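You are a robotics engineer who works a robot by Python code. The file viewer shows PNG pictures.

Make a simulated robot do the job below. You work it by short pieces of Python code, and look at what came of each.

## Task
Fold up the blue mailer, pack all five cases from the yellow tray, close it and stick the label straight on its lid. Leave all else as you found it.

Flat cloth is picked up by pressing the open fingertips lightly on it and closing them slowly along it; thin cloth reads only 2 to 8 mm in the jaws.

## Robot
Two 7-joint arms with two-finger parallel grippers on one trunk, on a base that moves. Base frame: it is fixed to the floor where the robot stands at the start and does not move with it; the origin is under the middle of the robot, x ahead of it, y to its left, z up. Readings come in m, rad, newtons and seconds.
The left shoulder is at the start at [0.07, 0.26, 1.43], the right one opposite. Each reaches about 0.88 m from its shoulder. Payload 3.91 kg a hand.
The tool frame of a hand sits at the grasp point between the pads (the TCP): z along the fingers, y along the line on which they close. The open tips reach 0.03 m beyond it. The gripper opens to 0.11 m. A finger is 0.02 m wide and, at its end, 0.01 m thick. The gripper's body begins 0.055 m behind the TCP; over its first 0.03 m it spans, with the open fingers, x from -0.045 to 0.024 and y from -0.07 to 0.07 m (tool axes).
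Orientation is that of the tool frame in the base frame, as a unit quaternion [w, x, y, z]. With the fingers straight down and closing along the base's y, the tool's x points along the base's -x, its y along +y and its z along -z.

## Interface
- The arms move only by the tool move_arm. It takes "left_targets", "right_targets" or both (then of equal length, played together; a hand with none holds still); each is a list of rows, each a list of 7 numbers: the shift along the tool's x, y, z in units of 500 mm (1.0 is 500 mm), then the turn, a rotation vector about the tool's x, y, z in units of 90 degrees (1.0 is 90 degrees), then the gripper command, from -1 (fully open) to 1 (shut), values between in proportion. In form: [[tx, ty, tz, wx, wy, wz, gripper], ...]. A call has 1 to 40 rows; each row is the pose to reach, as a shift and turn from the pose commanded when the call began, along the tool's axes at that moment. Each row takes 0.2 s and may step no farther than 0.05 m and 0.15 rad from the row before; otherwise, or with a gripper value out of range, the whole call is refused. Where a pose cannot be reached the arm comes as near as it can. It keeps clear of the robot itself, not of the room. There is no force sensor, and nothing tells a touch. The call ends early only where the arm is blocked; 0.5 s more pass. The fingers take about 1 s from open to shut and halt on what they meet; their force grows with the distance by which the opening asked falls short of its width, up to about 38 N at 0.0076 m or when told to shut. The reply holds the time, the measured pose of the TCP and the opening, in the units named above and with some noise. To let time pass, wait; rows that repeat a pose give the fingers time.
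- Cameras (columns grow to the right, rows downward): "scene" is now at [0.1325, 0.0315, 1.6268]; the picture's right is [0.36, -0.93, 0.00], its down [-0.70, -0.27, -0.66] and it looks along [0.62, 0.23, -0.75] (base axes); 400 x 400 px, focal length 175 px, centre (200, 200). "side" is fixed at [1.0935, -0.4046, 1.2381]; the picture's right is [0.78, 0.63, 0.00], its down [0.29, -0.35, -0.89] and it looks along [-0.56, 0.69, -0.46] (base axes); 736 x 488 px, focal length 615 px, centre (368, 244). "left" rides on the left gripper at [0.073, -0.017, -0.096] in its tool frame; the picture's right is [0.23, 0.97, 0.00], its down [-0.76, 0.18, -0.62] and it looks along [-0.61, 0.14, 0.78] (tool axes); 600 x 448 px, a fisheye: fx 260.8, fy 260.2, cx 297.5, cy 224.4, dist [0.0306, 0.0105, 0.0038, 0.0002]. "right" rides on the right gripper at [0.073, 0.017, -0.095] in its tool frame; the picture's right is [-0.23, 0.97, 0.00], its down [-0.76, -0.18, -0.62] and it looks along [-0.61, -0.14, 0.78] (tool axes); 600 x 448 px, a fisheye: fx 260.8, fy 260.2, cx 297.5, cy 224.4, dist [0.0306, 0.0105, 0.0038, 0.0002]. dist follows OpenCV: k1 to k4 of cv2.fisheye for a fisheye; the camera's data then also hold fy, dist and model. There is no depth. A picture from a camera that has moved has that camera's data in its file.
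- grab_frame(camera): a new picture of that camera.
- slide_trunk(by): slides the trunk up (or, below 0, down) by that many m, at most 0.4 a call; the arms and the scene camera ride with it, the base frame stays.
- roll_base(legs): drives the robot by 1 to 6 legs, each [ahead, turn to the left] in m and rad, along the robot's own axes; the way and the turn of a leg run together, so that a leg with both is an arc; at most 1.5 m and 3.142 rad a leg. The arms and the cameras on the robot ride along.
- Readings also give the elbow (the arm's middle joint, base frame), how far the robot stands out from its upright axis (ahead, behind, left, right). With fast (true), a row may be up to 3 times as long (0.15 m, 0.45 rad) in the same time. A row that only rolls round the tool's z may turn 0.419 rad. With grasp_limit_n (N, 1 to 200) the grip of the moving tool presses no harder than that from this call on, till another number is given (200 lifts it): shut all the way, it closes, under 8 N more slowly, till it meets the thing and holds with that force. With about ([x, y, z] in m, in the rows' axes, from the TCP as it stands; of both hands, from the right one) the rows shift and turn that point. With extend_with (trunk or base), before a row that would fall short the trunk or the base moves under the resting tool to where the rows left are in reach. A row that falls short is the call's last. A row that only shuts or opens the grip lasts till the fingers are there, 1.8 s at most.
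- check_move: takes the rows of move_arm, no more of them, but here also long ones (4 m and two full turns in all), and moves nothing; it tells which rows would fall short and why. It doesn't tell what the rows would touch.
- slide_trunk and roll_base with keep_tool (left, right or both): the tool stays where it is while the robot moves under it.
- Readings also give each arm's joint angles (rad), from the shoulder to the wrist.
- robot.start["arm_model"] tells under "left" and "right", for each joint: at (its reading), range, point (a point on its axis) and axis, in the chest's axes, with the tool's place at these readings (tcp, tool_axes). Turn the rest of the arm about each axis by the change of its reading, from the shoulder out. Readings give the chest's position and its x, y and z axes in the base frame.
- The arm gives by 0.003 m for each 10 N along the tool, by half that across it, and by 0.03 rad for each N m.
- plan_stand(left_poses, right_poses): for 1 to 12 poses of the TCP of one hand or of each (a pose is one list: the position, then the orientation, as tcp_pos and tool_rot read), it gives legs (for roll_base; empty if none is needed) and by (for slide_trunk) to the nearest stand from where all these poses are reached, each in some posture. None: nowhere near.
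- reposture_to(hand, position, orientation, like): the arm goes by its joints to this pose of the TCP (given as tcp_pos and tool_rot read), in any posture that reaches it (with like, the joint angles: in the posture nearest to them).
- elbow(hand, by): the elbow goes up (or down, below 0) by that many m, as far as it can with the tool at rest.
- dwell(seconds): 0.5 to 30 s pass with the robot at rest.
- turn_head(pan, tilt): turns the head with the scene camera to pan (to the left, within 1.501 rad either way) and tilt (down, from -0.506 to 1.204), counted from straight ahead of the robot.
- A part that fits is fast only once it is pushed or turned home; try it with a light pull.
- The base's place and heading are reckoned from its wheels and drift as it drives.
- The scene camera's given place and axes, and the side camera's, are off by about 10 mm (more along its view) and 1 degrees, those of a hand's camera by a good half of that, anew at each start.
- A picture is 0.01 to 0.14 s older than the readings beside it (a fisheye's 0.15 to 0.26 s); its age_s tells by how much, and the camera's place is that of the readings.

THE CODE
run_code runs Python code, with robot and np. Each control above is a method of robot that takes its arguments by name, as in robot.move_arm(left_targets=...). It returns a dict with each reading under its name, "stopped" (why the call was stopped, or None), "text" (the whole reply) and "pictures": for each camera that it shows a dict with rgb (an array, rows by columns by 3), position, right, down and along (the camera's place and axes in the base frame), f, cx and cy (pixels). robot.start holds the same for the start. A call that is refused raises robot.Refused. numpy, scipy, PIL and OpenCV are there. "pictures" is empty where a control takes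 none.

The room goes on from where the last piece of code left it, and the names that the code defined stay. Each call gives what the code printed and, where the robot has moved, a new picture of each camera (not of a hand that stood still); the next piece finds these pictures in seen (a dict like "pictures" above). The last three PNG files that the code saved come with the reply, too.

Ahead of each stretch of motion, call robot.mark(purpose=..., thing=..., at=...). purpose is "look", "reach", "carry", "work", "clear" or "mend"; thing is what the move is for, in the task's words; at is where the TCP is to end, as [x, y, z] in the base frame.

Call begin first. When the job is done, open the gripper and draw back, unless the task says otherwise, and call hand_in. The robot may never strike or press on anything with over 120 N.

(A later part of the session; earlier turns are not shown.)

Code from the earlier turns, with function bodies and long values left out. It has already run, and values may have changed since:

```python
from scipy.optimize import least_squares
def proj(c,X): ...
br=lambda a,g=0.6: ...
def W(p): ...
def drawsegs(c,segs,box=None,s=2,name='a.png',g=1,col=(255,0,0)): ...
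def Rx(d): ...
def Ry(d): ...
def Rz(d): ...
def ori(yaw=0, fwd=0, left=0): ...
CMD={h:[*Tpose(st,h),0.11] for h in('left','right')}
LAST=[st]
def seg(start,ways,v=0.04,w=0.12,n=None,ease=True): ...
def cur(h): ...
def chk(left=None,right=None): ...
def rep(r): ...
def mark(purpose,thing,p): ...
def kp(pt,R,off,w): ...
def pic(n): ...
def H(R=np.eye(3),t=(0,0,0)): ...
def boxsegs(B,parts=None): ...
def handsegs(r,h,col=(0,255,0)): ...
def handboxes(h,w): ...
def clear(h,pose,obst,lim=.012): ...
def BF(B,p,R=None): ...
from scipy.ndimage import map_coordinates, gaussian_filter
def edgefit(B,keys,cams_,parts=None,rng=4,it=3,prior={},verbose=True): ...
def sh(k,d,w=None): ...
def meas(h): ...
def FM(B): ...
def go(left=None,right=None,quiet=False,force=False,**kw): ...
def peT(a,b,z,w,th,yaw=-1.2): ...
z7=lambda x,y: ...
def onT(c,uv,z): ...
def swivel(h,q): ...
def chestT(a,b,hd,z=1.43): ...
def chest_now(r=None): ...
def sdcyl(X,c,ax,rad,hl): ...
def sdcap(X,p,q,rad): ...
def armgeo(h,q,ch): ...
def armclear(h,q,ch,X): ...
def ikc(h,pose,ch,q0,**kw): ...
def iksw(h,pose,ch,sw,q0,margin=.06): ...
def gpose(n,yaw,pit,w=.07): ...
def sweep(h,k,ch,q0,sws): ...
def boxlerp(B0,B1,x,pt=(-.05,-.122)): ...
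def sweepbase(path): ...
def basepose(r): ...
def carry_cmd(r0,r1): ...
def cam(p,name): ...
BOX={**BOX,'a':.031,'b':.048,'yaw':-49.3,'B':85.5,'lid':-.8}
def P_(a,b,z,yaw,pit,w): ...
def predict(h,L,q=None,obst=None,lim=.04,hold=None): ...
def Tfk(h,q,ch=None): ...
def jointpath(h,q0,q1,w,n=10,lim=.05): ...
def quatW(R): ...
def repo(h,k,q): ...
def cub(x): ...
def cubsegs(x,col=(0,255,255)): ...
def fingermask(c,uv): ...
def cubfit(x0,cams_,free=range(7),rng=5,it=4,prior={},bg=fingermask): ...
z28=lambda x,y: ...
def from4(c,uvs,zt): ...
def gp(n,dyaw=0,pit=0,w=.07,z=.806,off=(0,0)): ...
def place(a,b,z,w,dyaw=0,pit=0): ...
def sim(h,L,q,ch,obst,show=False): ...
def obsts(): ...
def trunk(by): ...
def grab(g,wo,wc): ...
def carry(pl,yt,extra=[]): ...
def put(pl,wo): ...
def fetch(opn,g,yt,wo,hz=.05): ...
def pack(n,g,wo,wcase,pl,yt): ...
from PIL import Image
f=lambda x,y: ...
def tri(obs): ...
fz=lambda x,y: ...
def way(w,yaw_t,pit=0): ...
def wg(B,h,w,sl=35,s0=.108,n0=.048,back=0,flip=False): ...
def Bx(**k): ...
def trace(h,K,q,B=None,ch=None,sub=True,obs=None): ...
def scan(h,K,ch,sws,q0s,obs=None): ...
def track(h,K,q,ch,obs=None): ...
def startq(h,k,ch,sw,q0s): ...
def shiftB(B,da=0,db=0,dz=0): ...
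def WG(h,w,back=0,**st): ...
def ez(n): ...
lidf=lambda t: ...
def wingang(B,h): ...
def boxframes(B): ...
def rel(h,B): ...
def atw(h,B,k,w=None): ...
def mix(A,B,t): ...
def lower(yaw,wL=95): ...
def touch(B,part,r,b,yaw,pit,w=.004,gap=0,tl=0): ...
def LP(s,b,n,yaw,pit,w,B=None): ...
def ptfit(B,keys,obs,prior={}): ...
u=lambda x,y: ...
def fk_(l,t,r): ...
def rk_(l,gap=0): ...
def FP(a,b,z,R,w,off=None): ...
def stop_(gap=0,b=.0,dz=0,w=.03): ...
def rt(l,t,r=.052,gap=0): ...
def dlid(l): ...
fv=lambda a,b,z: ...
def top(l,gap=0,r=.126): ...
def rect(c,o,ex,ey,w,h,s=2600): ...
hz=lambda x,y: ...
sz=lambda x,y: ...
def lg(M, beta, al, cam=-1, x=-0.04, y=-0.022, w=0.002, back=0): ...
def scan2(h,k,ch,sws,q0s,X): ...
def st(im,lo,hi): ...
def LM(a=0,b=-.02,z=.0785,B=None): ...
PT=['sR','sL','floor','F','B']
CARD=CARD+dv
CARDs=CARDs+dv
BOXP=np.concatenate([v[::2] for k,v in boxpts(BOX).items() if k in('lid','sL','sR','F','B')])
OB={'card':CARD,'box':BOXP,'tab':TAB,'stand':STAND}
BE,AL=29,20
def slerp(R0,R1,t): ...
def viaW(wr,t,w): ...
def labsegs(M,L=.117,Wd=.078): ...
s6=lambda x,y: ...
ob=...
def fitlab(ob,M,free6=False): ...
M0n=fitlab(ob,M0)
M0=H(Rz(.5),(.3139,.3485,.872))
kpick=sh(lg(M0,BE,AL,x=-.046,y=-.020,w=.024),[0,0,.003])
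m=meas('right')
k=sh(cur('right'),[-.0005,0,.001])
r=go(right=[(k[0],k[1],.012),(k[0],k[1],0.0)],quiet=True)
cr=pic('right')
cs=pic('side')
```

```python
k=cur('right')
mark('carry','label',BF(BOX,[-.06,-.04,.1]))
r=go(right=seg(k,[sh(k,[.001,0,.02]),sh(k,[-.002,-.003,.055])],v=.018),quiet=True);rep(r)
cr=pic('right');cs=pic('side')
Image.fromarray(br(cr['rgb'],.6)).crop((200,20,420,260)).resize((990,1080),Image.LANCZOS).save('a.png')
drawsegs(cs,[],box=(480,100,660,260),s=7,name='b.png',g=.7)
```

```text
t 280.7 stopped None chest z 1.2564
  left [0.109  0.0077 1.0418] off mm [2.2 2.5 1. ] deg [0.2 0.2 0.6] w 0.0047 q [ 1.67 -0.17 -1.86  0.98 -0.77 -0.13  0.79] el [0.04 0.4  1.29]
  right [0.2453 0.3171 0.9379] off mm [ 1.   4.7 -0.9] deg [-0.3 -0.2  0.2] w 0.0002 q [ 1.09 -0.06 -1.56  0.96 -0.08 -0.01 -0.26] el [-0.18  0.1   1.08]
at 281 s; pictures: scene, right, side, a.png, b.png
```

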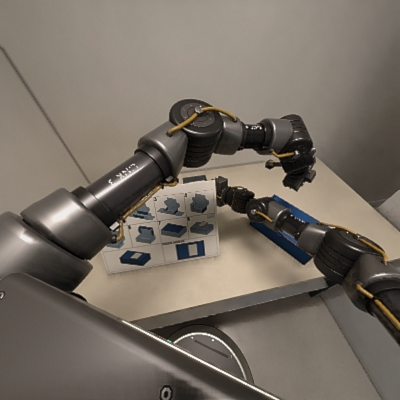

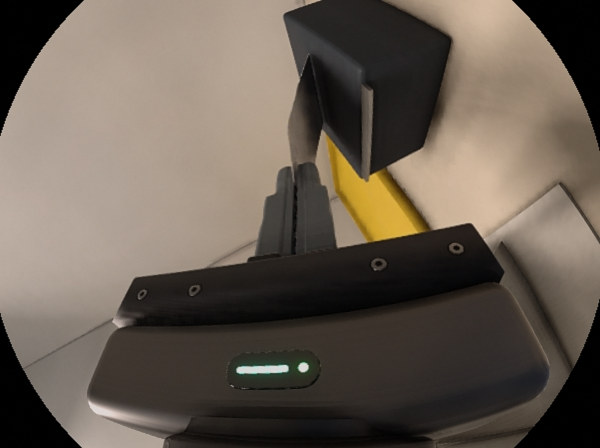

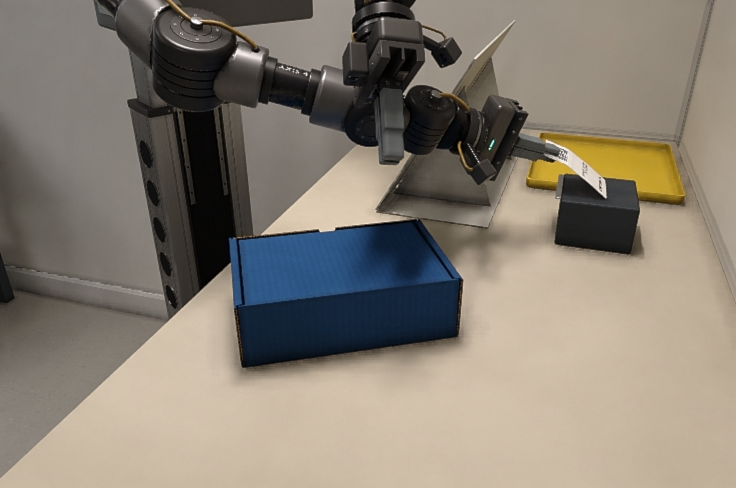

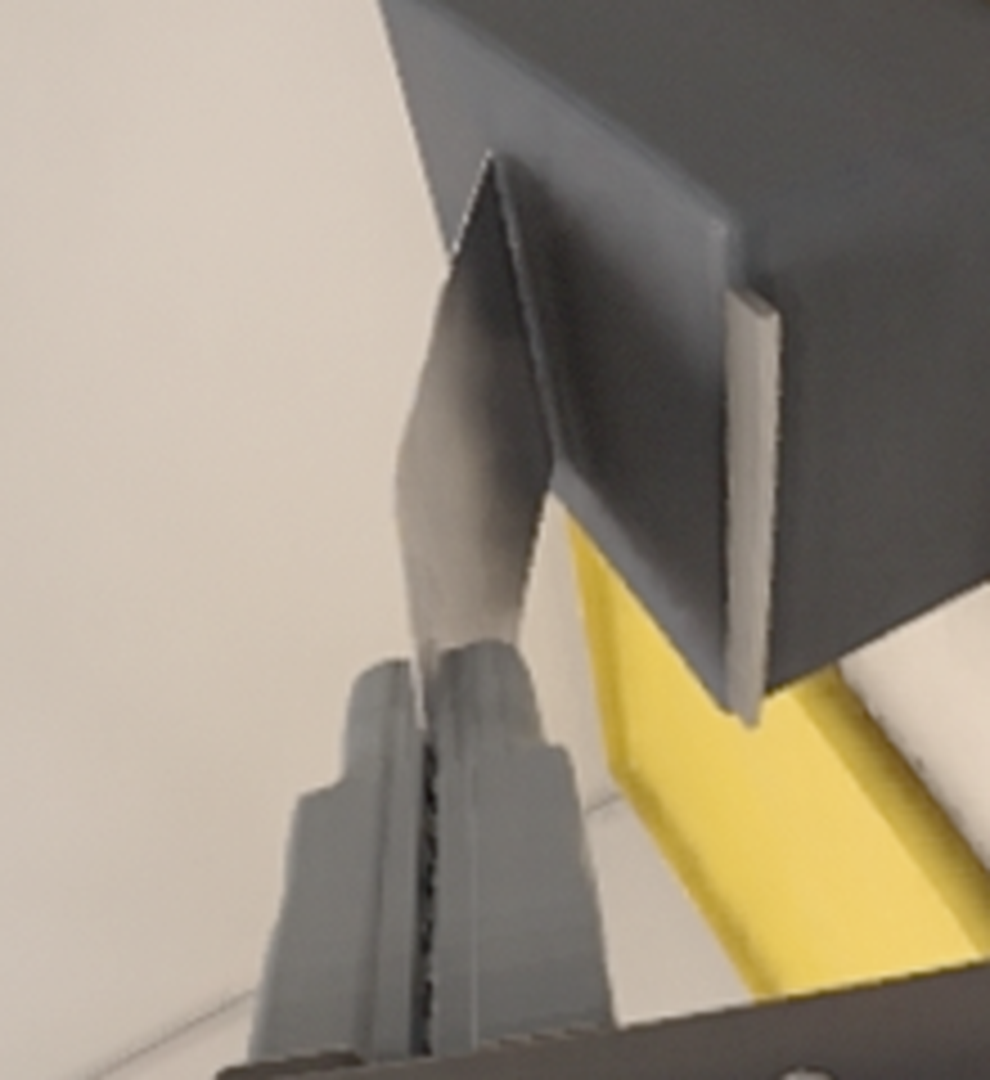

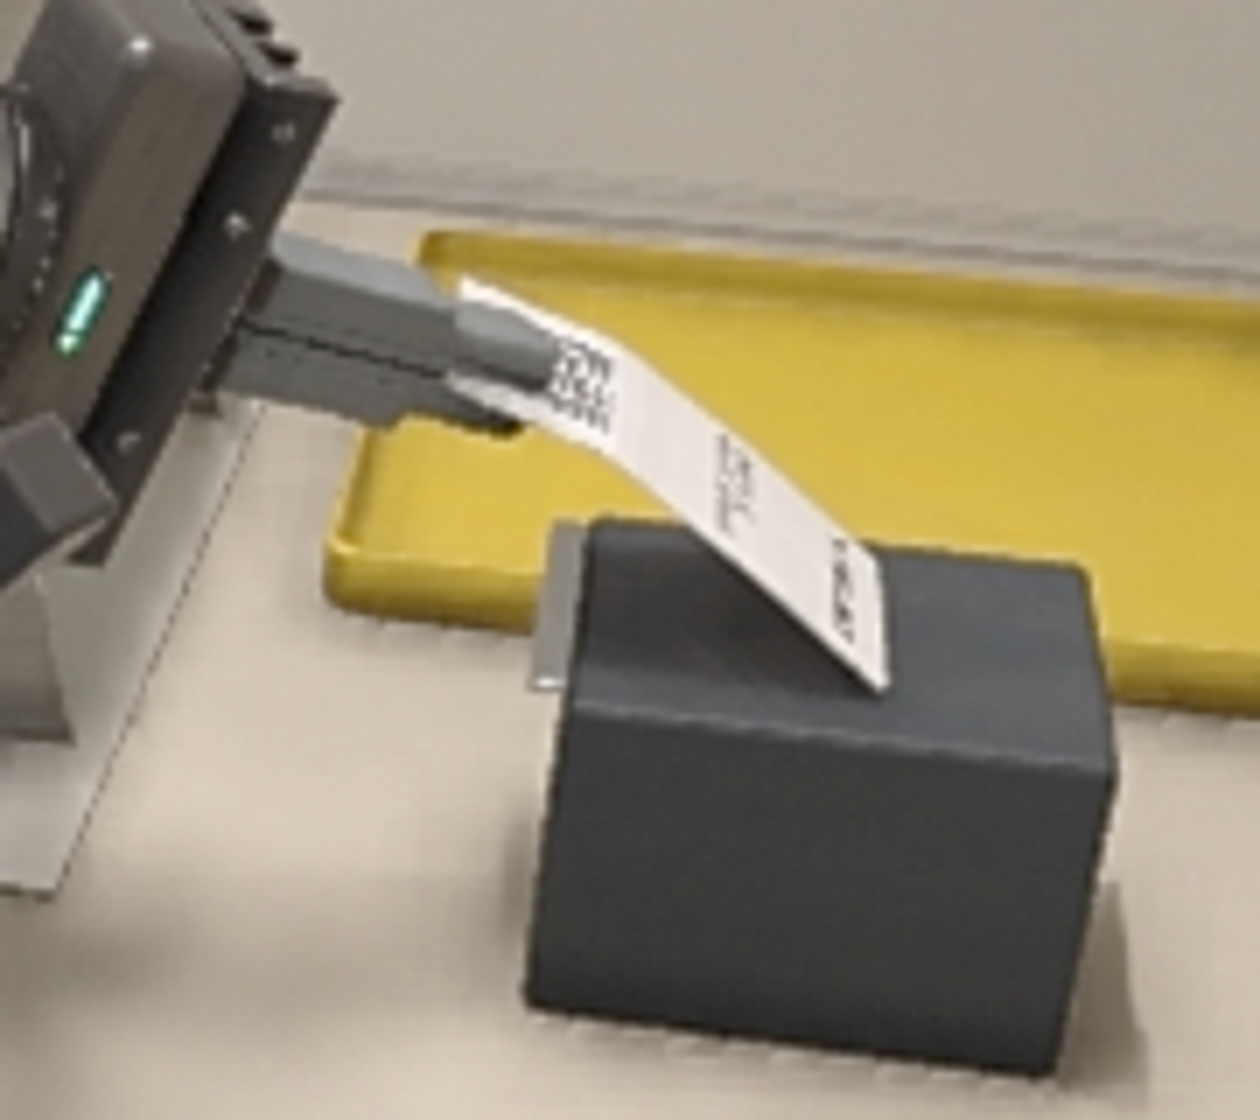

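```python
SEG=.039;LW=.039
def labchain(M,d1,d2):
    # M: frame at the middle of the near edge (x along the label); returns the 4 cross lines' frames
    F=[M];M1=M@H(np.eye(3),(SEG,0,0))@H(Ry(d1),(0,0,0));M2=M1@H(np.eye(3),(SEG,0,0))@H(Ry(d2),(0,0,0));return [M,M1,M2,M2@H(np.eye(3),(SEG,0,0))]
def labpt(F,i,s): return (F[i]@[0,s*LW,0,1])[:3]
def chainsegs(F,col=(255,0,0)):
    o=[(W(labpt(F,i,s)),W(labpt(F,i+1,s)),col) for i in range(3) for s in(1,-1)];return o+[(W(labpt(F,i,1)),W(labpt(F,i,-1)),col) for i in(0,3)]
def handM(k): return H(k[1],k[0])
# nominal label-in-hand from the grasp
kg=lg(H(np.eye(3),(0,0,0)),BE,0,x=-.044,y=-.016);LH0=np.linalg.inv(handM(kg))@H(np.eye(3),(-.0585,0,0))
def fitchain(ob,k,LH,d=(16,4),prior=(3,3,2,6,6)):
    def mk(x): lh=LH@H(Rz(x[2]),(x[0]*.001,x[1]*.001,0));return lh,labchain(handM(k)@lh,d[0]+x[3],d[1]+x[4])
    f=lambda x:np.concatenate([proj(c,W(labpt(mk(x)[1],i,s))[None])[0]-uv for c,i,s,uv in ob]+[x/np.array(prior)])
    s=least_squares(f,np.zeros(5));print(np.round(s.x,2),np.round(s.fun[:-5],1));return (*mk(s.x),(d[0]+s.x[3],d[1]+s.x[4]))
s7=lambda x,y:np.array([480+x/7-.43,100+y/7-.43]);r45=lambda x,y:np.array([200+x/4.5-.39,20+y/4.5-.39])
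ob=[(cr,3,-1,r45(492,152)),(cr,3,1,r45(554,468)),(cs,0,-1,s7(447,381)),(cs,0,1,s7(463,278)),(cs,3,-1,s7(886,692)),(cs,3,1,s7(878,560))]
LH,F,DD=fitchain(ob,meas('right'),LH0);print(DD,[np.round(labpt(F,3,s),4) for s in(1,-1)])
LIDZ=.078
def lay(h,al,a=-.0585,b=-.02,yaw=0,w=0.0,B=None):
    # h: height of the label's near edge above the lid
    M=FM(B or BOX)@H(Rz(yaw)@Ry(al),(a,b,LIDZ+h))@np.linalg.inv(LH);return (M[:3,3],M[:3,:3],w)
khov=lay(.060,10,a=-.052);kr=cur('right');qR=np.array(LAST[0]['right_joint angles']);ch=chest_now()
k1=sh(kr,[-.012,-.012,.025]);q1,_=ikc('right',k1,ch,qR)
for sw in(-35,-50):
    qg,e=iksw('right',khov,ch,sw,np.array([.5,.3,-1.2,1.9,.9,-.6,-1.3]));print(np.round(qg,2),e)
    KR=[k1]+[sh((*Tfk('right',q1+(qg-q1)*t),0.0),[0,0,dz]) for t,dz in((.25,.005),(.5,.012),(.75,.012))]+[khov]
    R1=seg(kr,KR,v=.04,w=.11)
    q=sim('right',R1+[lay(.03,10),lay(.016,10)],qR,ch,OB,show=(sw==-35))
    if sw==-35: Rbest=R1
print([np.round(labchain(handM(k)@LH,17,4)[3][:3,3],3).tolist() for k in Rbest]);_=chk(right=Rbest+[lay(.016,10)])
```

```text
[ 1.35  0.62  1.97 -1.83  0.59] [ 1.2 -1.8  1.9 -1.1  0.3 -2.  -0.7 -3.3  2.2 -2.7  0.2 -2.7]
(np.float64(14.167983305269539), np.float64(4.592442952126148)) [array([0.3517, 0.3902, 0.8756]), array([0.3552, 0.3122, 0.875 ])]
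[ 0.26  0.38 -0.97  1.98  0.98 -0.64 -1.44] 1.0648425942549556e-11
[0.236 0.304 0.957] sw -77 j6 50 [ 1.1 -0.  -1.5  1.1 -0.1 -0.1 -0.2] []
[0.22  0.291 0.975] sw -75 j6 62 [ 1.1  0.1 -1.5  1.2 -0.  -0.1 -0.3] []
[0.212 0.286 0.98 ] sw -72 j6 58 [ 1.   0.1 -1.5  1.3  0.1 -0.2 -0.3] ['card:motor 17']
[0.201 0.278 0.984] sw -69 j6 57 [ 1.   0.1 -1.5  1.3  0.3 -0.3 -0.4] ['card:motor 15']
[0.185 0.258 0.991] sw -66 j6 68 [ 0.9  0.2 -1.5  1.4  0.4 -0.3 -0.5] []
[0.168 0.233 0.996] sw -64 j6 83 [ 0.9  0.2 -1.5  1.5  0.5 -0.4 -0.6] []
[0.148 0.204 0.997] sw -62 j5 92 [ 0.9  0.3 -1.5  1.6  0.6 -0.5 -0.7] []
[0.124 0.174 0.994] sw -61 j5 84 [ 0.8  0.3 -1.5  1.6  0.7 -0.5 -0.8] []
[0.099 0.144 0.989] sw -59 j5 76 [ 0.8  0.3 -1.5  1.7  0.9 -0.6 -0.9] []
[0.072 0.117 0.983] sw -58 j5 73 [ 0.7  0.4 -1.5  1.8  1.  -0.6 -1. ] []
[0.043 0.091 0.974] sw -57 j5 75 [ 0.7  0.4 -1.5  1.8  1.1 -0.7 -1.1] []
[0.014 0.067 0.963] sw -57 j5 80 [ 0.6  0.4 -1.4  1.9  1.2 -0.7 -1.2] []
[-0.017  0.045  0.949] sw -57 j5 86 [ 0.6  0.5 -1.4  1.9  1.3 -0.7 -1.3] []
[-0.031  0.036  0.943] sw -57 j5 90 [ 0.5  0.5 -1.4  1.9  1.3 -0.7 -1.3] []
[-0.034  0.042  0.913] sw -57 j5 75 [ 0.5  0.5 -1.4  1.9  1.3 -0.7 -1.2] ['box:F+ 19']
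[-0.034  0.042  0.899] sw -58 j5 69 [ 0.5  0.5 -1.5  1.8  1.3 -0.7 -1.2] ['box:f+ 7', 'box:f- 17', 'box:F+ 5']
arm (np.float64(0.05), 'j6', [0.24, 0.3, 0.96]) err 0.0000 qmargin 0.15 sw -58 [ 0.5  0.5 -1.5  1.8  1.3 -0.7 -1.2] ['box:F+ 19', 'box:F+ 5', 'box:f+ 7', 'box:f- 17', 'card:motor 15']
[ 0.45  0.47 -1.27  1.96  1.22 -0.71 -1.36] 7.850059589626755e-11
arm (np.float64(0.05), 'j6', [0.24, 0.3, 0.96]) err 0.0000 qmargin 0.14 sw -58 [ 0.5  0.5 -1.5  1.8  1.3 -0.7 -1.2] ['box:F+ 19', 'box:F+ 5', 'box:f+ 7', 'box:f- 17']
[[0.342, 0.338, 0.892], [0.331, 0.322, 0.916], [0.329, 0.311, 0.931], [0.323, 0.294, 0.946], [0.31, 0.263, 0.959], [0.294, 0.225, 0.968], [0.273, 0.183, 0.972], [0.246, 0.14, 0.969], [0.216, 0.097, 0.961], [0.183, 0.058, 0.952], [0.148, 0.023, 0.939], [0.111, -0.009, 0.923], [0.072, -0.037, 0.905], [0.055, -0.049, 0.896]]
check: every row is in reach
at 281 s; pictures: scene, side
```

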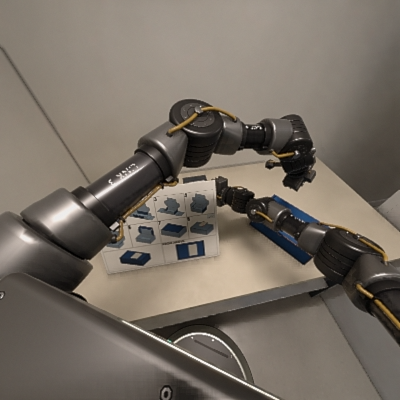

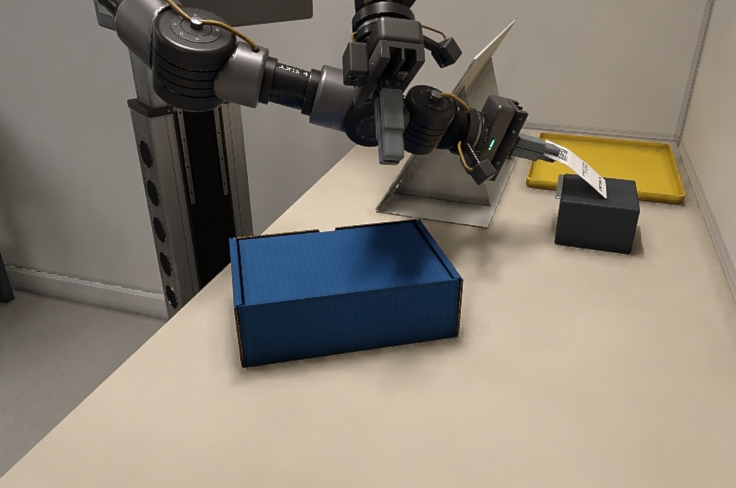

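```python
def hpts(h,k):
    o=[]
    for lo,hi in handboxes(h,k[2]).values():
        g=np.meshgrid(*[np.linspace(l,h_,max(2,int((h_-l)/.008)+1)) for l,h_ in zip(lo,hi)]);o.append(np.c_[[x.ravel() for x in g]].T)
    return np.concatenate(o)@k[1].T+k[0]
OB2=dict(OB);OB2['L']=hpts('left',meas('left'))
khov=lay(.062,10,a=-.052)
k1=sh(kr,[-.010,-.022,.02]);q1,_=ikc('right',k1,ch,qR)
qg,e=iksw('right',khov,ch,-40,np.array([.5,.3,-1.2,1.9,.9,-.6,-1.3]))
KR=[k1]
for t in(.25,.5,.75):
    p,R=Tfk('right',q1+(qg-q1)*t);p=p+[0,-.008*(1-t),0];p[2]=.962-.01*t;KR.append((p,R,0.0))
KR.append(khov);R1=seg(kr,KR,v=.04,w=.11)
q=sim('right',R1,qR,ch,OB2,show=True);print([clear('right',k,{'L':OB2['L'],'card':CARD},.04) for k in R1])
print([round(labchain(handM(k)@LH,17,4)[3][2,3],3) for k in R1]);_=chk(right=R1)
```

```text
[0.238 0.298 0.954] sw -78 j5 19 [ 1.1 -0.  -1.5  1.  -0.1 -0.  -0.2] []
[0.223 0.277 0.959] sw -76 j5 28 [ 1.1  0.1 -1.5  1.2 -0.  -0.1 -0.3] []
[0.215 0.271 0.959] sw -73 j6 52 [ 1.   0.1 -1.5  1.2  0.1 -0.1 -0.4] []
[0.205 0.262 0.959] sw -69 j6 63 [ 1.   0.1 -1.5  1.3  0.3 -0.2 -0.4] []
[0.19  0.244 0.959] sw -67 j5 66 [ 0.9  0.2 -1.5  1.3  0.4 -0.2 -0.5] []
[0.173 0.222 0.958] sw -64 j5 68 [ 0.9  0.2 -1.5  1.4  0.5 -0.3 -0.6] []
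[0.153 0.197 0.957] sw -62 j5 60 [ 0.8  0.2 -1.5  1.4  0.6 -0.3 -0.7] []
[0.13  0.17  0.956] sw -61 j5 51 [ 0.8  0.3 -1.5  1.5  0.7 -0.4 -0.8] []
[0.105 0.142 0.956] sw -59 j5 47 [ 0.7  0.3 -1.5  1.6  0.8 -0.5 -0.9] []
[0.077 0.115 0.955] sw -58 j5 48 [ 0.7  0.4 -1.5  1.7  0.9 -0.5 -1. ] []
[0.048 0.09  0.953] sw -58 j5 57 [ 0.6  0.4 -1.5  1.8  1.  -0.6 -1. ] []
[0.017 0.067 0.95 ] sw -57 j5 69 [ 0.6  0.4 -1.4  1.8  1.2 -0.7 -1.2] []
[-0.016  0.045  0.947] sw -56 j5 84 [ 0.6  0.5 -1.4  1.9  1.3 -0.7 -1.3] []
[-0.031  0.036  0.945] sw -56 j5 92 [ 0.5  0.5 -1.4  2.   1.3 -0.7 -1.3] []
arm (np.float64(0.019), 'j5', [0.24, 0.3, 0.95]) err 0.0000 qmargin 0.16 sw -56 [ 0.5  0.5 -1.4  2.   1.3 -0.7 -1.3] []
[['L:wrist 22', 'card:motor 36', 'card:neck 33', 'card:wrist 32'], ['L:wrist 23', 'card:motor 37'], ['card:motor 36'], ['card:motor 36'], [], [], [], [], [], [], [], [], [], []]
[np.float64(0.888), np.float64(0.9), np.float64(0.91), np.float64(0.92), np.float64(0.927), np.float64(0.931), np.float64(0.932), np.float64(0.932), np.float64(0.93), np.float64(0.926), np.float64(0.92), np.float64(0.912), np.float64(0.903), np.float64(0.898)]
check: every row is in reach
at 281 s; pictures: scene, side
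```

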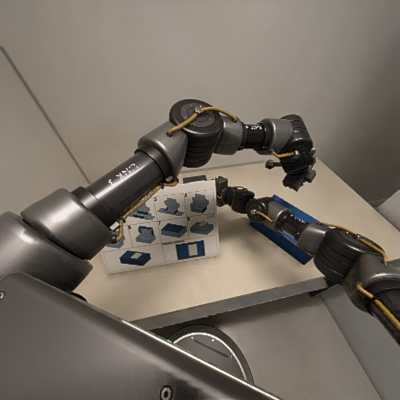

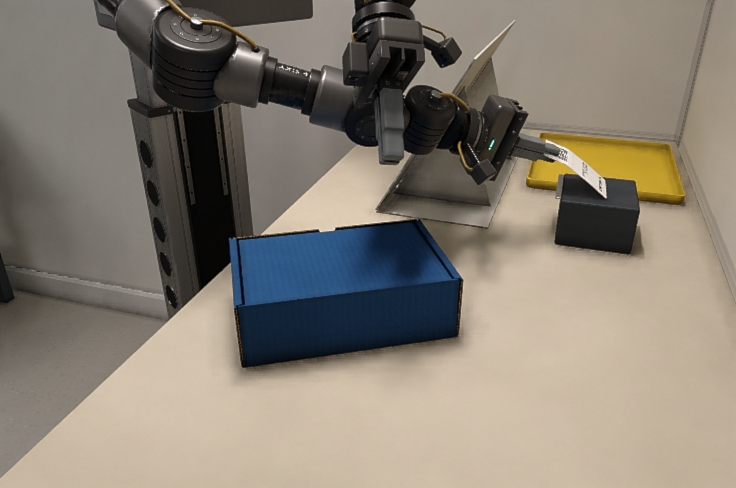

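```python
R1=seg(kr,KR,v=.04,w=.10)
mark('carry','label',lay(.016,10)[0]);r=go(right=R1)
cr=pic('right');cs=pic('side');cl=pic('left')
F=labchain(handM(meas('right'))@LH,16,4)
tgt=labsegs(LM(z=LIDZ));tgt=[(*s,(0,255,0)) for s in tgt]
drawsegs(cl,chainsegs(F)+tgt+boxsegs(BOX,['sL','sR','F']),box=(0,0,330,330),s=3.6,name='a.png',g=.7)
drawsegs(cs,chainsegs(F)+tgt,box=(210,130,480,380),s=4.6,name='b.png',g=.7)
drawsegs(cr,chainsegs(F)+tgt,s=2.2,name='c.png',g=.6)
```

```text
t 284.3 stopped None chest z 1.2539
  left [0.1092 0.0076 1.0418] off mm [2.4 2.4 1. ] deg [0.1 0.3 0.6] w 0.0047 q [ 1.68 -0.17 -1.86  0.98 -0.77 -0.13  0.8 ] el [0.04 0.4  1.28]
  right [-0.0284  0.0391  0.9448] off mm [ 2.3  2.7 -0. ] deg [-0.2 -0.1  0.1] w 0.0002 q [ 0.47  0.47 -1.3   1.96  1.25 -0.72 -1.37] el [-0.43  0.01  0.95]
at 284 s; pictures: scene, right, side, a.png, b.png, c.png
```

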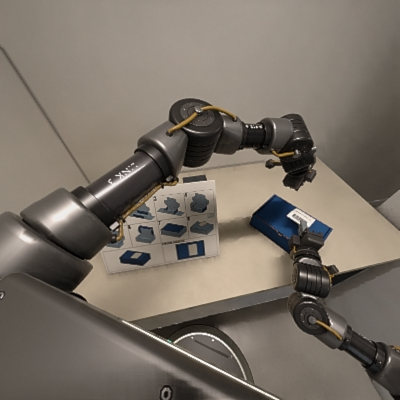

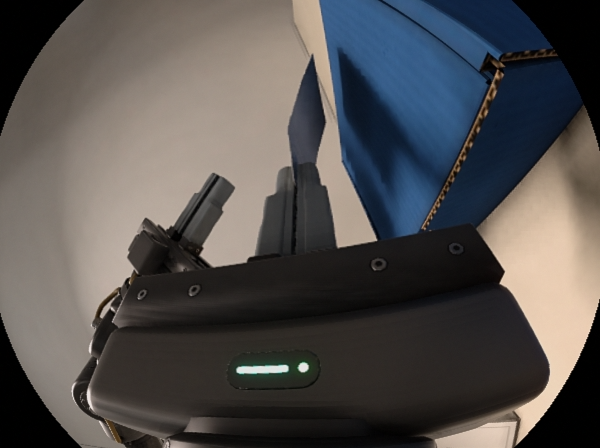

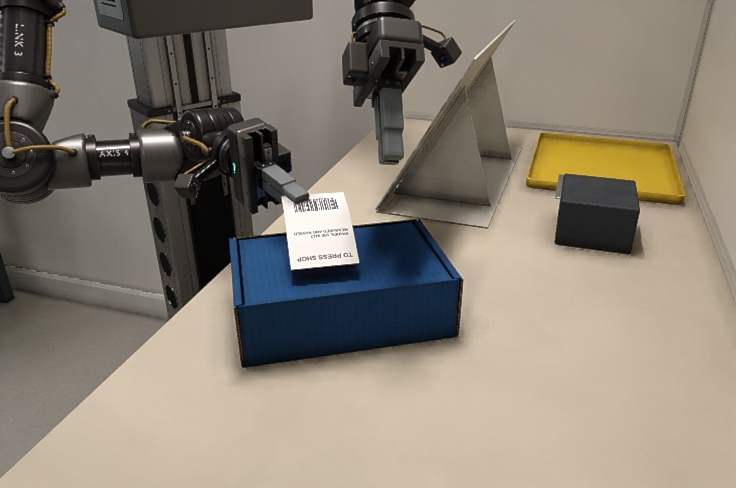

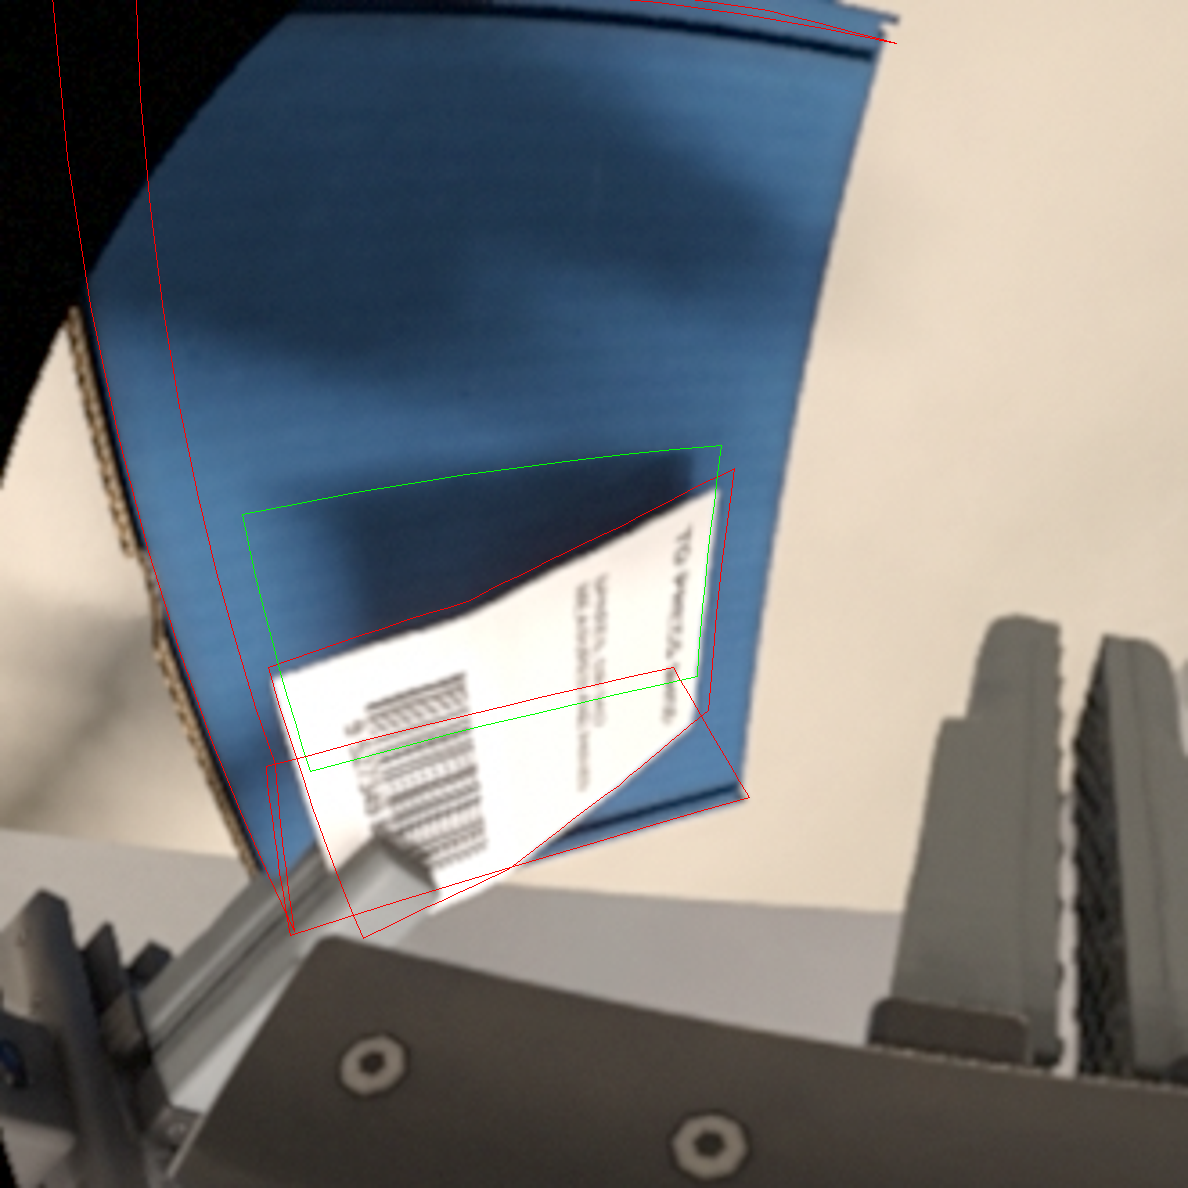

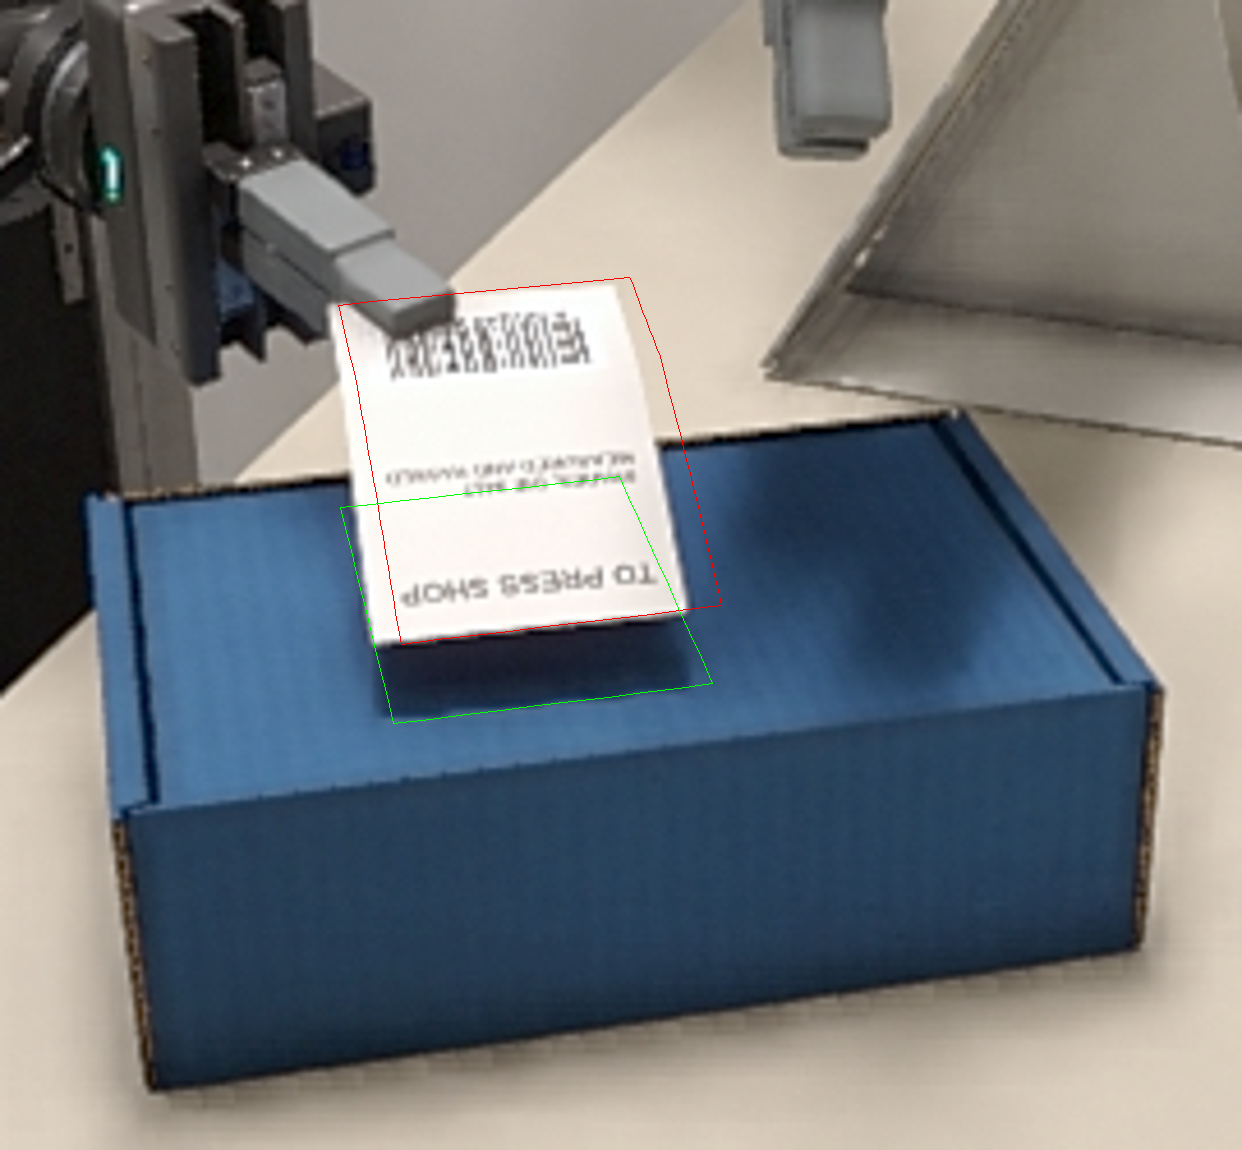

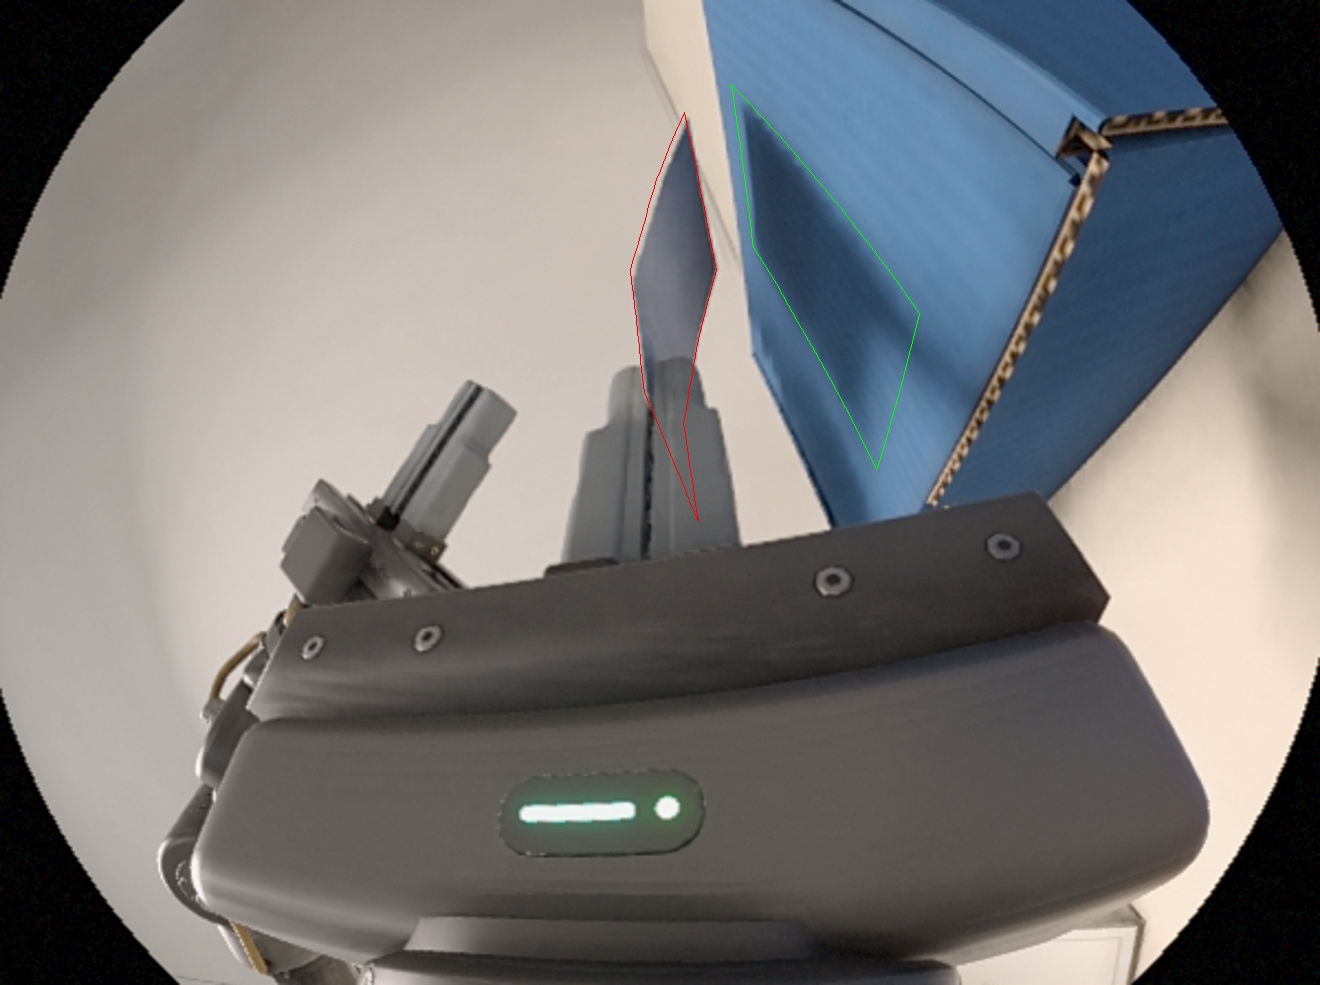

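```python
def avg(n,N=5):
    c=pic(n);c=dict(c);c['rgb']=np.mean([c['rgb']]+[pic(n)['rgb'] for _ in range(N-1)],0).astype(np.uint8);return c
def edgepts(c,P,Q,cen,rng=5,white=True):
    u0=proj(c,W(np.array([P,Q])));n_=max(2,int(np.linalg.norm(u0[0]-u0[1])/2));t=np.linspace(.1,.9,n_);pt=lambda tt:proj(c,W(P+tt[:,None]*(Q-P)))
    uu=pt(t);d=pt(t+.01)-uu;nn=np.c_[d[:,1],-d[:,0]];nn/=np.linalg.norm(nn,axis=1)[:,None];nn*=np.sign(((uu-proj(c,W(cen[None]))[0])*nn).sum(1))[:,None]
    s=np.arange(-rng,rng+.01,.25);X=uu[:,None]+s[None,:,None]*nn[:,None];f=c['rgb'].astype(float)
    pr=map_coordinates(f[...,0],[X[...,1],X[...,0]],order=1);g=-np.diff(gaussian_filter(pr,(0,2)),axis=1);dd=s[g.argmax(1)]+.125
    ok=(np.abs(dd)<rng-1)&(pr[:,:3].mean(1)>205)&(pr[:,-3:].mean(1)<pr[:,:3].mean(1)-45);return t[ok],(uu+dd[:,None]*nn)[ok],nn[ok]
def labfit(mk,x0,cams_,prior,it=4,rng=8):
    x=np.array(x0,float);E=[((i,s),(i+1,s)) for i in range(3) for s in(1,-1)]+[((i,1),(i,-1)) for i in(0,3)]
    for _ in range(it):
        F=mk(x);cen=(F[1][:3,3]+F[2][:3,3])/2;ob=[(c,e,*edgepts(c,labpt(F,*e[0]),labpt(F,*e[1]),cen,rng)) for c in cams_ for e in E];ob=[o for o in ob if len(o[2])]
        def f(y):
            F=mk(y);return np.concatenate([((proj(c,W(labpt(F,*e[0])+t[:,None]*(labpt(F,*e[1])-labpt(F,*e[0]))))-m)*nn).sum(1) for c,e,t,m,nn in ob]+[(y-np.array(x0))/np.array(prior)])
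        s=least_squares(f,x,loss='soft_l1',f_scale=.5);x=s.x;rng=max(4,rng-2)
    print(np.round(x,2),'n',len(s.fun),'med',round(np.median(np.abs(s.fun)),2));return x
cs=avg('side');cl=avg('left');km=meas('right')
mk=lambda x:labchain(handM(km)@LH@H(Rz(x[3])@Ry(x[6])@Rx(x[7]),np.array(x[:3])*.001),x[4],x[5])
for nm,cc_ in(('side',[cs]),('left',[cl]),('both',[cs,cl])):
    B=edgefit(BOX,['a','b','yaw'],cc_,parts=PT,rng=5,it=3)
    x=labfit(mk,[0,-2,0,-2.3,16,3,0,0],cc_,[3,3,.5,3,5,5,.3,.2]);F=mk(x);Mi=np.linalg.inv(FM(B));A=Mi@F[0];Z=Mi@F[3]
    print(nm,'near',np.round(A[:3,3],4),'far',np.round(Z[:3,3],4),'width axis',np.round(np.degrees(A[:3,1]),2),'long yaw',round(np.degrees(np.arctan2(*(Z-A)[[1,0],3])),2))
```

```text
{'a': 0.0435, 'b': 0.0076, 'yaw': -58.8688} n 234 med 0.35
[-9.44 -2.51 -0.05 -1.62 26.3   1.35  0.02 -0.03] n 88 med 0.17
side near [-0.0632 -0.0189  0.1415] far [ 0.0377 -0.0216  0.0883] width axis [ 1.36 57.28 -0.35] long yaw -1.54
{'a': 0.0445, 'b': 0.0121, 'yaw': -58.6268} n 83 med 0.38
[-1.18 -2.78 -0.41 -1.56 18.04  3.58  0.13 -0.07] n 168 med 0.12
left near [-0.0519 -0.0221  0.1398] far [ 0.0542 -0.0252  0.0945] width axis [ 1.54 57.27 -0.38] long yaw -1.7
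{'a': 0.043, 'b': 0.0085, 'yaw': -58.5758} n 320 med 0.86
[-1.56 -2.48 -0.04 -2.08 19.7   0.11  0.08 -0.37] n 248 med 0.35
both near [-0.0545 -0.0186  0.1402] far [ 0.0517 -0.023   0.0951] width axis [ 2.05 57.25 -0.77] long yaw -2.38
at 284 s; pictures: none, as the robot has not moved
```

```python
BOX.update(a=.0438,b=.0098,yaw=-58.7)
LH=LH@H(Rz(-1.65),(-.0012,-.0026,0))
km=meas('right');kc=cur('right');A=np.linalg.inv(FM(BOX))@handM(km)@LH;print(np.round(A,4))
CORR=handM(kc)@np.linalg.inv(handM(km))
def layc(h,a,al=10,w=0.0):
    k=lay(h,al,a=a,w=w);M=CORR@handM(k);return (M[:3,3],M[:3,:3],w)
RL=[layc(.056,-.049),layc(.046,-.0478),layc(.035,-.052),layc(.025,-.055),layc(.018,-.0563),layc(.015,-.0566)]
OBR={'R':hpts('right',lay(.015,10,a=-.0566))};print(clear('right',lay(.015,10,a=-.0566),{'box':BOXP},.03))
def press(a,b,gap=0,pit=32,tl=-10,w=.003,yaw=-90):
    R=Rz(BOX['yaw'])@ori(yaw,pit,tl);C=np.array([[sx*.009,sy*(w/2+.009),.03] for sx in(1,-1) for sy in(1,-1)]);z=(C@R.T)[:,2];low=C[z<z.min()+.003].mean(0);low_dz=(R@low)[2]-z.min()
    zl=.0785-.0025*(.08-a)/.16;return kp(BF(BOX,[a,b,zl+gap+low_dz]),R,low,w)
qL=np.array(LAST[0]['left_joint angles']);ch=chest_now()
for pit,tl,yaw in((32,-10,-90),(26,-15,-90),(36,-15,-90),(32,-15,-60)):
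    k=press(.04,-.012,0,pit,tl,yaw=yaw);L=seg(cur('left'),[sh(k,[0,0,.04]),k],v=.04);print(pit,tl,yaw,clear('left',k,OBR,.05));sim('left',L,qL,ch,{'card':CARDs});chk([cur('left')]*3+L,RL)
```

```text
[[ 0.9852  0.0273  0.1692 -0.0534]
 [-0.0279  0.9996  0.001  -0.0202]
 [-0.1691 -0.0057  0.9856  0.1402]
 [ 0.      0.      0.      1.    ]]
['box:body 24', 'box:f+ 6', 'box:f- 16', 'box:F+ 4', 'box:F- 20']
32 -10 -90 ['R:body 24', 'R:body2 37', 'R:F- 47']
arm (np.float64(0.114), 'fore', [0.05, -0.03, 0.91]) err 0.0041 qmargin 0.03 sw 68 [ 1.1 -0.4 -0.9  0.5 -0.8 -0.7 -0.2] []
check: every row is in reach
26 -15 -90 ['R:body 36']
arm (np.float64(0.131), 'el', [0.05, -0.03, 0.91]) err 0.0186 qmargin 0.03 sw 131 [ 1.4 -0.4 -1.9  0.6 -0.7  0.1  0.7] []
check: left hand would fall short: row 6, 7, 8 (row 6: joint 2 at its end (1 is at the shoulder); short by 0.012 m and 0.035 rad; no clear posture reaches the last pose from here; it does with the base 0.1 m ahead and 0.0 to the left; it does with the tool turned by [-0.297, -0.401, 0.14] rad about the base axes; with extend_with the robot looks for a place from which the rows are in reach)
36 -15 -90 ['R:body 21', 'R:body2 32', 'R:wrist 43', 'R:F- 45']
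arm (np.float64(0.115), 'el', [0.05, -0.02, 0.91]) err 0.0000 qmargin 0.08 sw 121 [ 1.4 -0.3 -1.9  0.7 -0.6 -0.1  0.7] []
check: every row is in reach
32 -15 -60 ['R:body 28', 'R:body2 44']
arm (np.float64(0.128), 'el', [0.06, -0.02, 0.91]) err 0.0022 qmargin 0.03 sw 124 [ 1.4 -0.4 -1.8  0.5 -0.7 -0.   1. ] []
check: every row is in reach
at 284 s; pictures: scene, side
```

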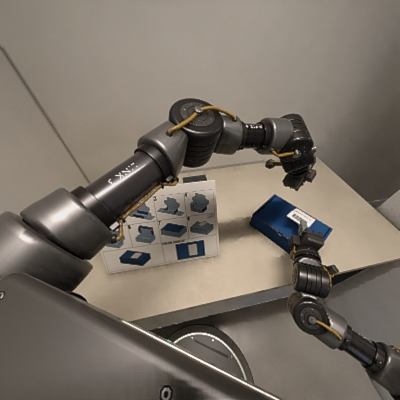

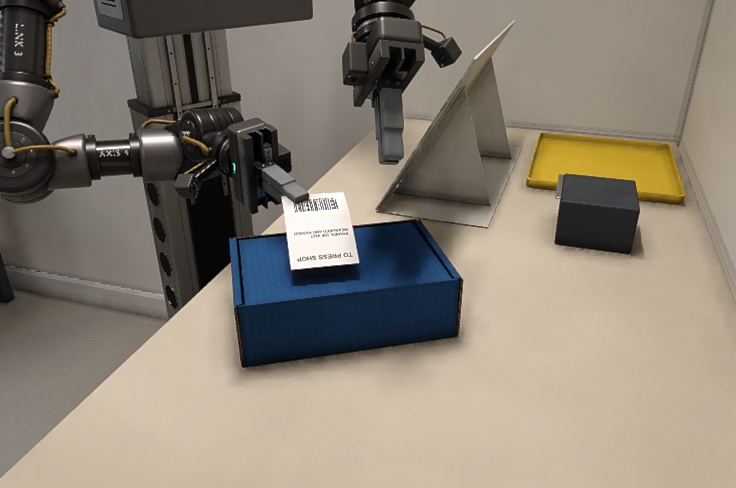

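```python
PR=dict(pit=36,tl=-15)
kh=press(.04,-.010,.05,**PR)
R_=[RL[0],layc(.051,-.048)]+RL[1:];L=seg(cur('left'),[kh],n=len(R_))
mark('carry','label',RL[-1][0]);r=go(L,R_)
cr=pic('right');cs=avg('side',3);cl=avg('left',3)
drawsegs(cl,tgt,s=2.2,name='a.png',g=.7)
drawsegs(cs,[(*s,(0,255,0)) for s in labsegs(LM(z=LIDZ))],box=(210,130,480,380),s=4.6,name='b.png',g=.7)
drawsegs(cr,[],box=(200,0,500,260),s=4,name='c.png',g=.6)
```

```text
t 286.2 stopped None chest z 1.2539
  left [ 0.0527 -0.02    0.9624] off mm [ 2.1  2.2 -0.2] deg [-0.1  0.1  0.4] w 0.0047 q [ 1.51 -0.28 -1.86  0.83 -0.69 -0.09  0.77] el [0.01 0.37 1.22]
  right [-0.0299  0.0427  0.8989] off mm [2.3 3.9 1.4] deg [-0.  -0.1  0. ] w 0.0002 q [ 0.43  0.48 -1.33  1.84  1.16 -0.63 -1.2 ] el [-0.44  0.02  0.94]
at 286 s; pictures: scene, right, left, side, a.png, b.png, c.png
```

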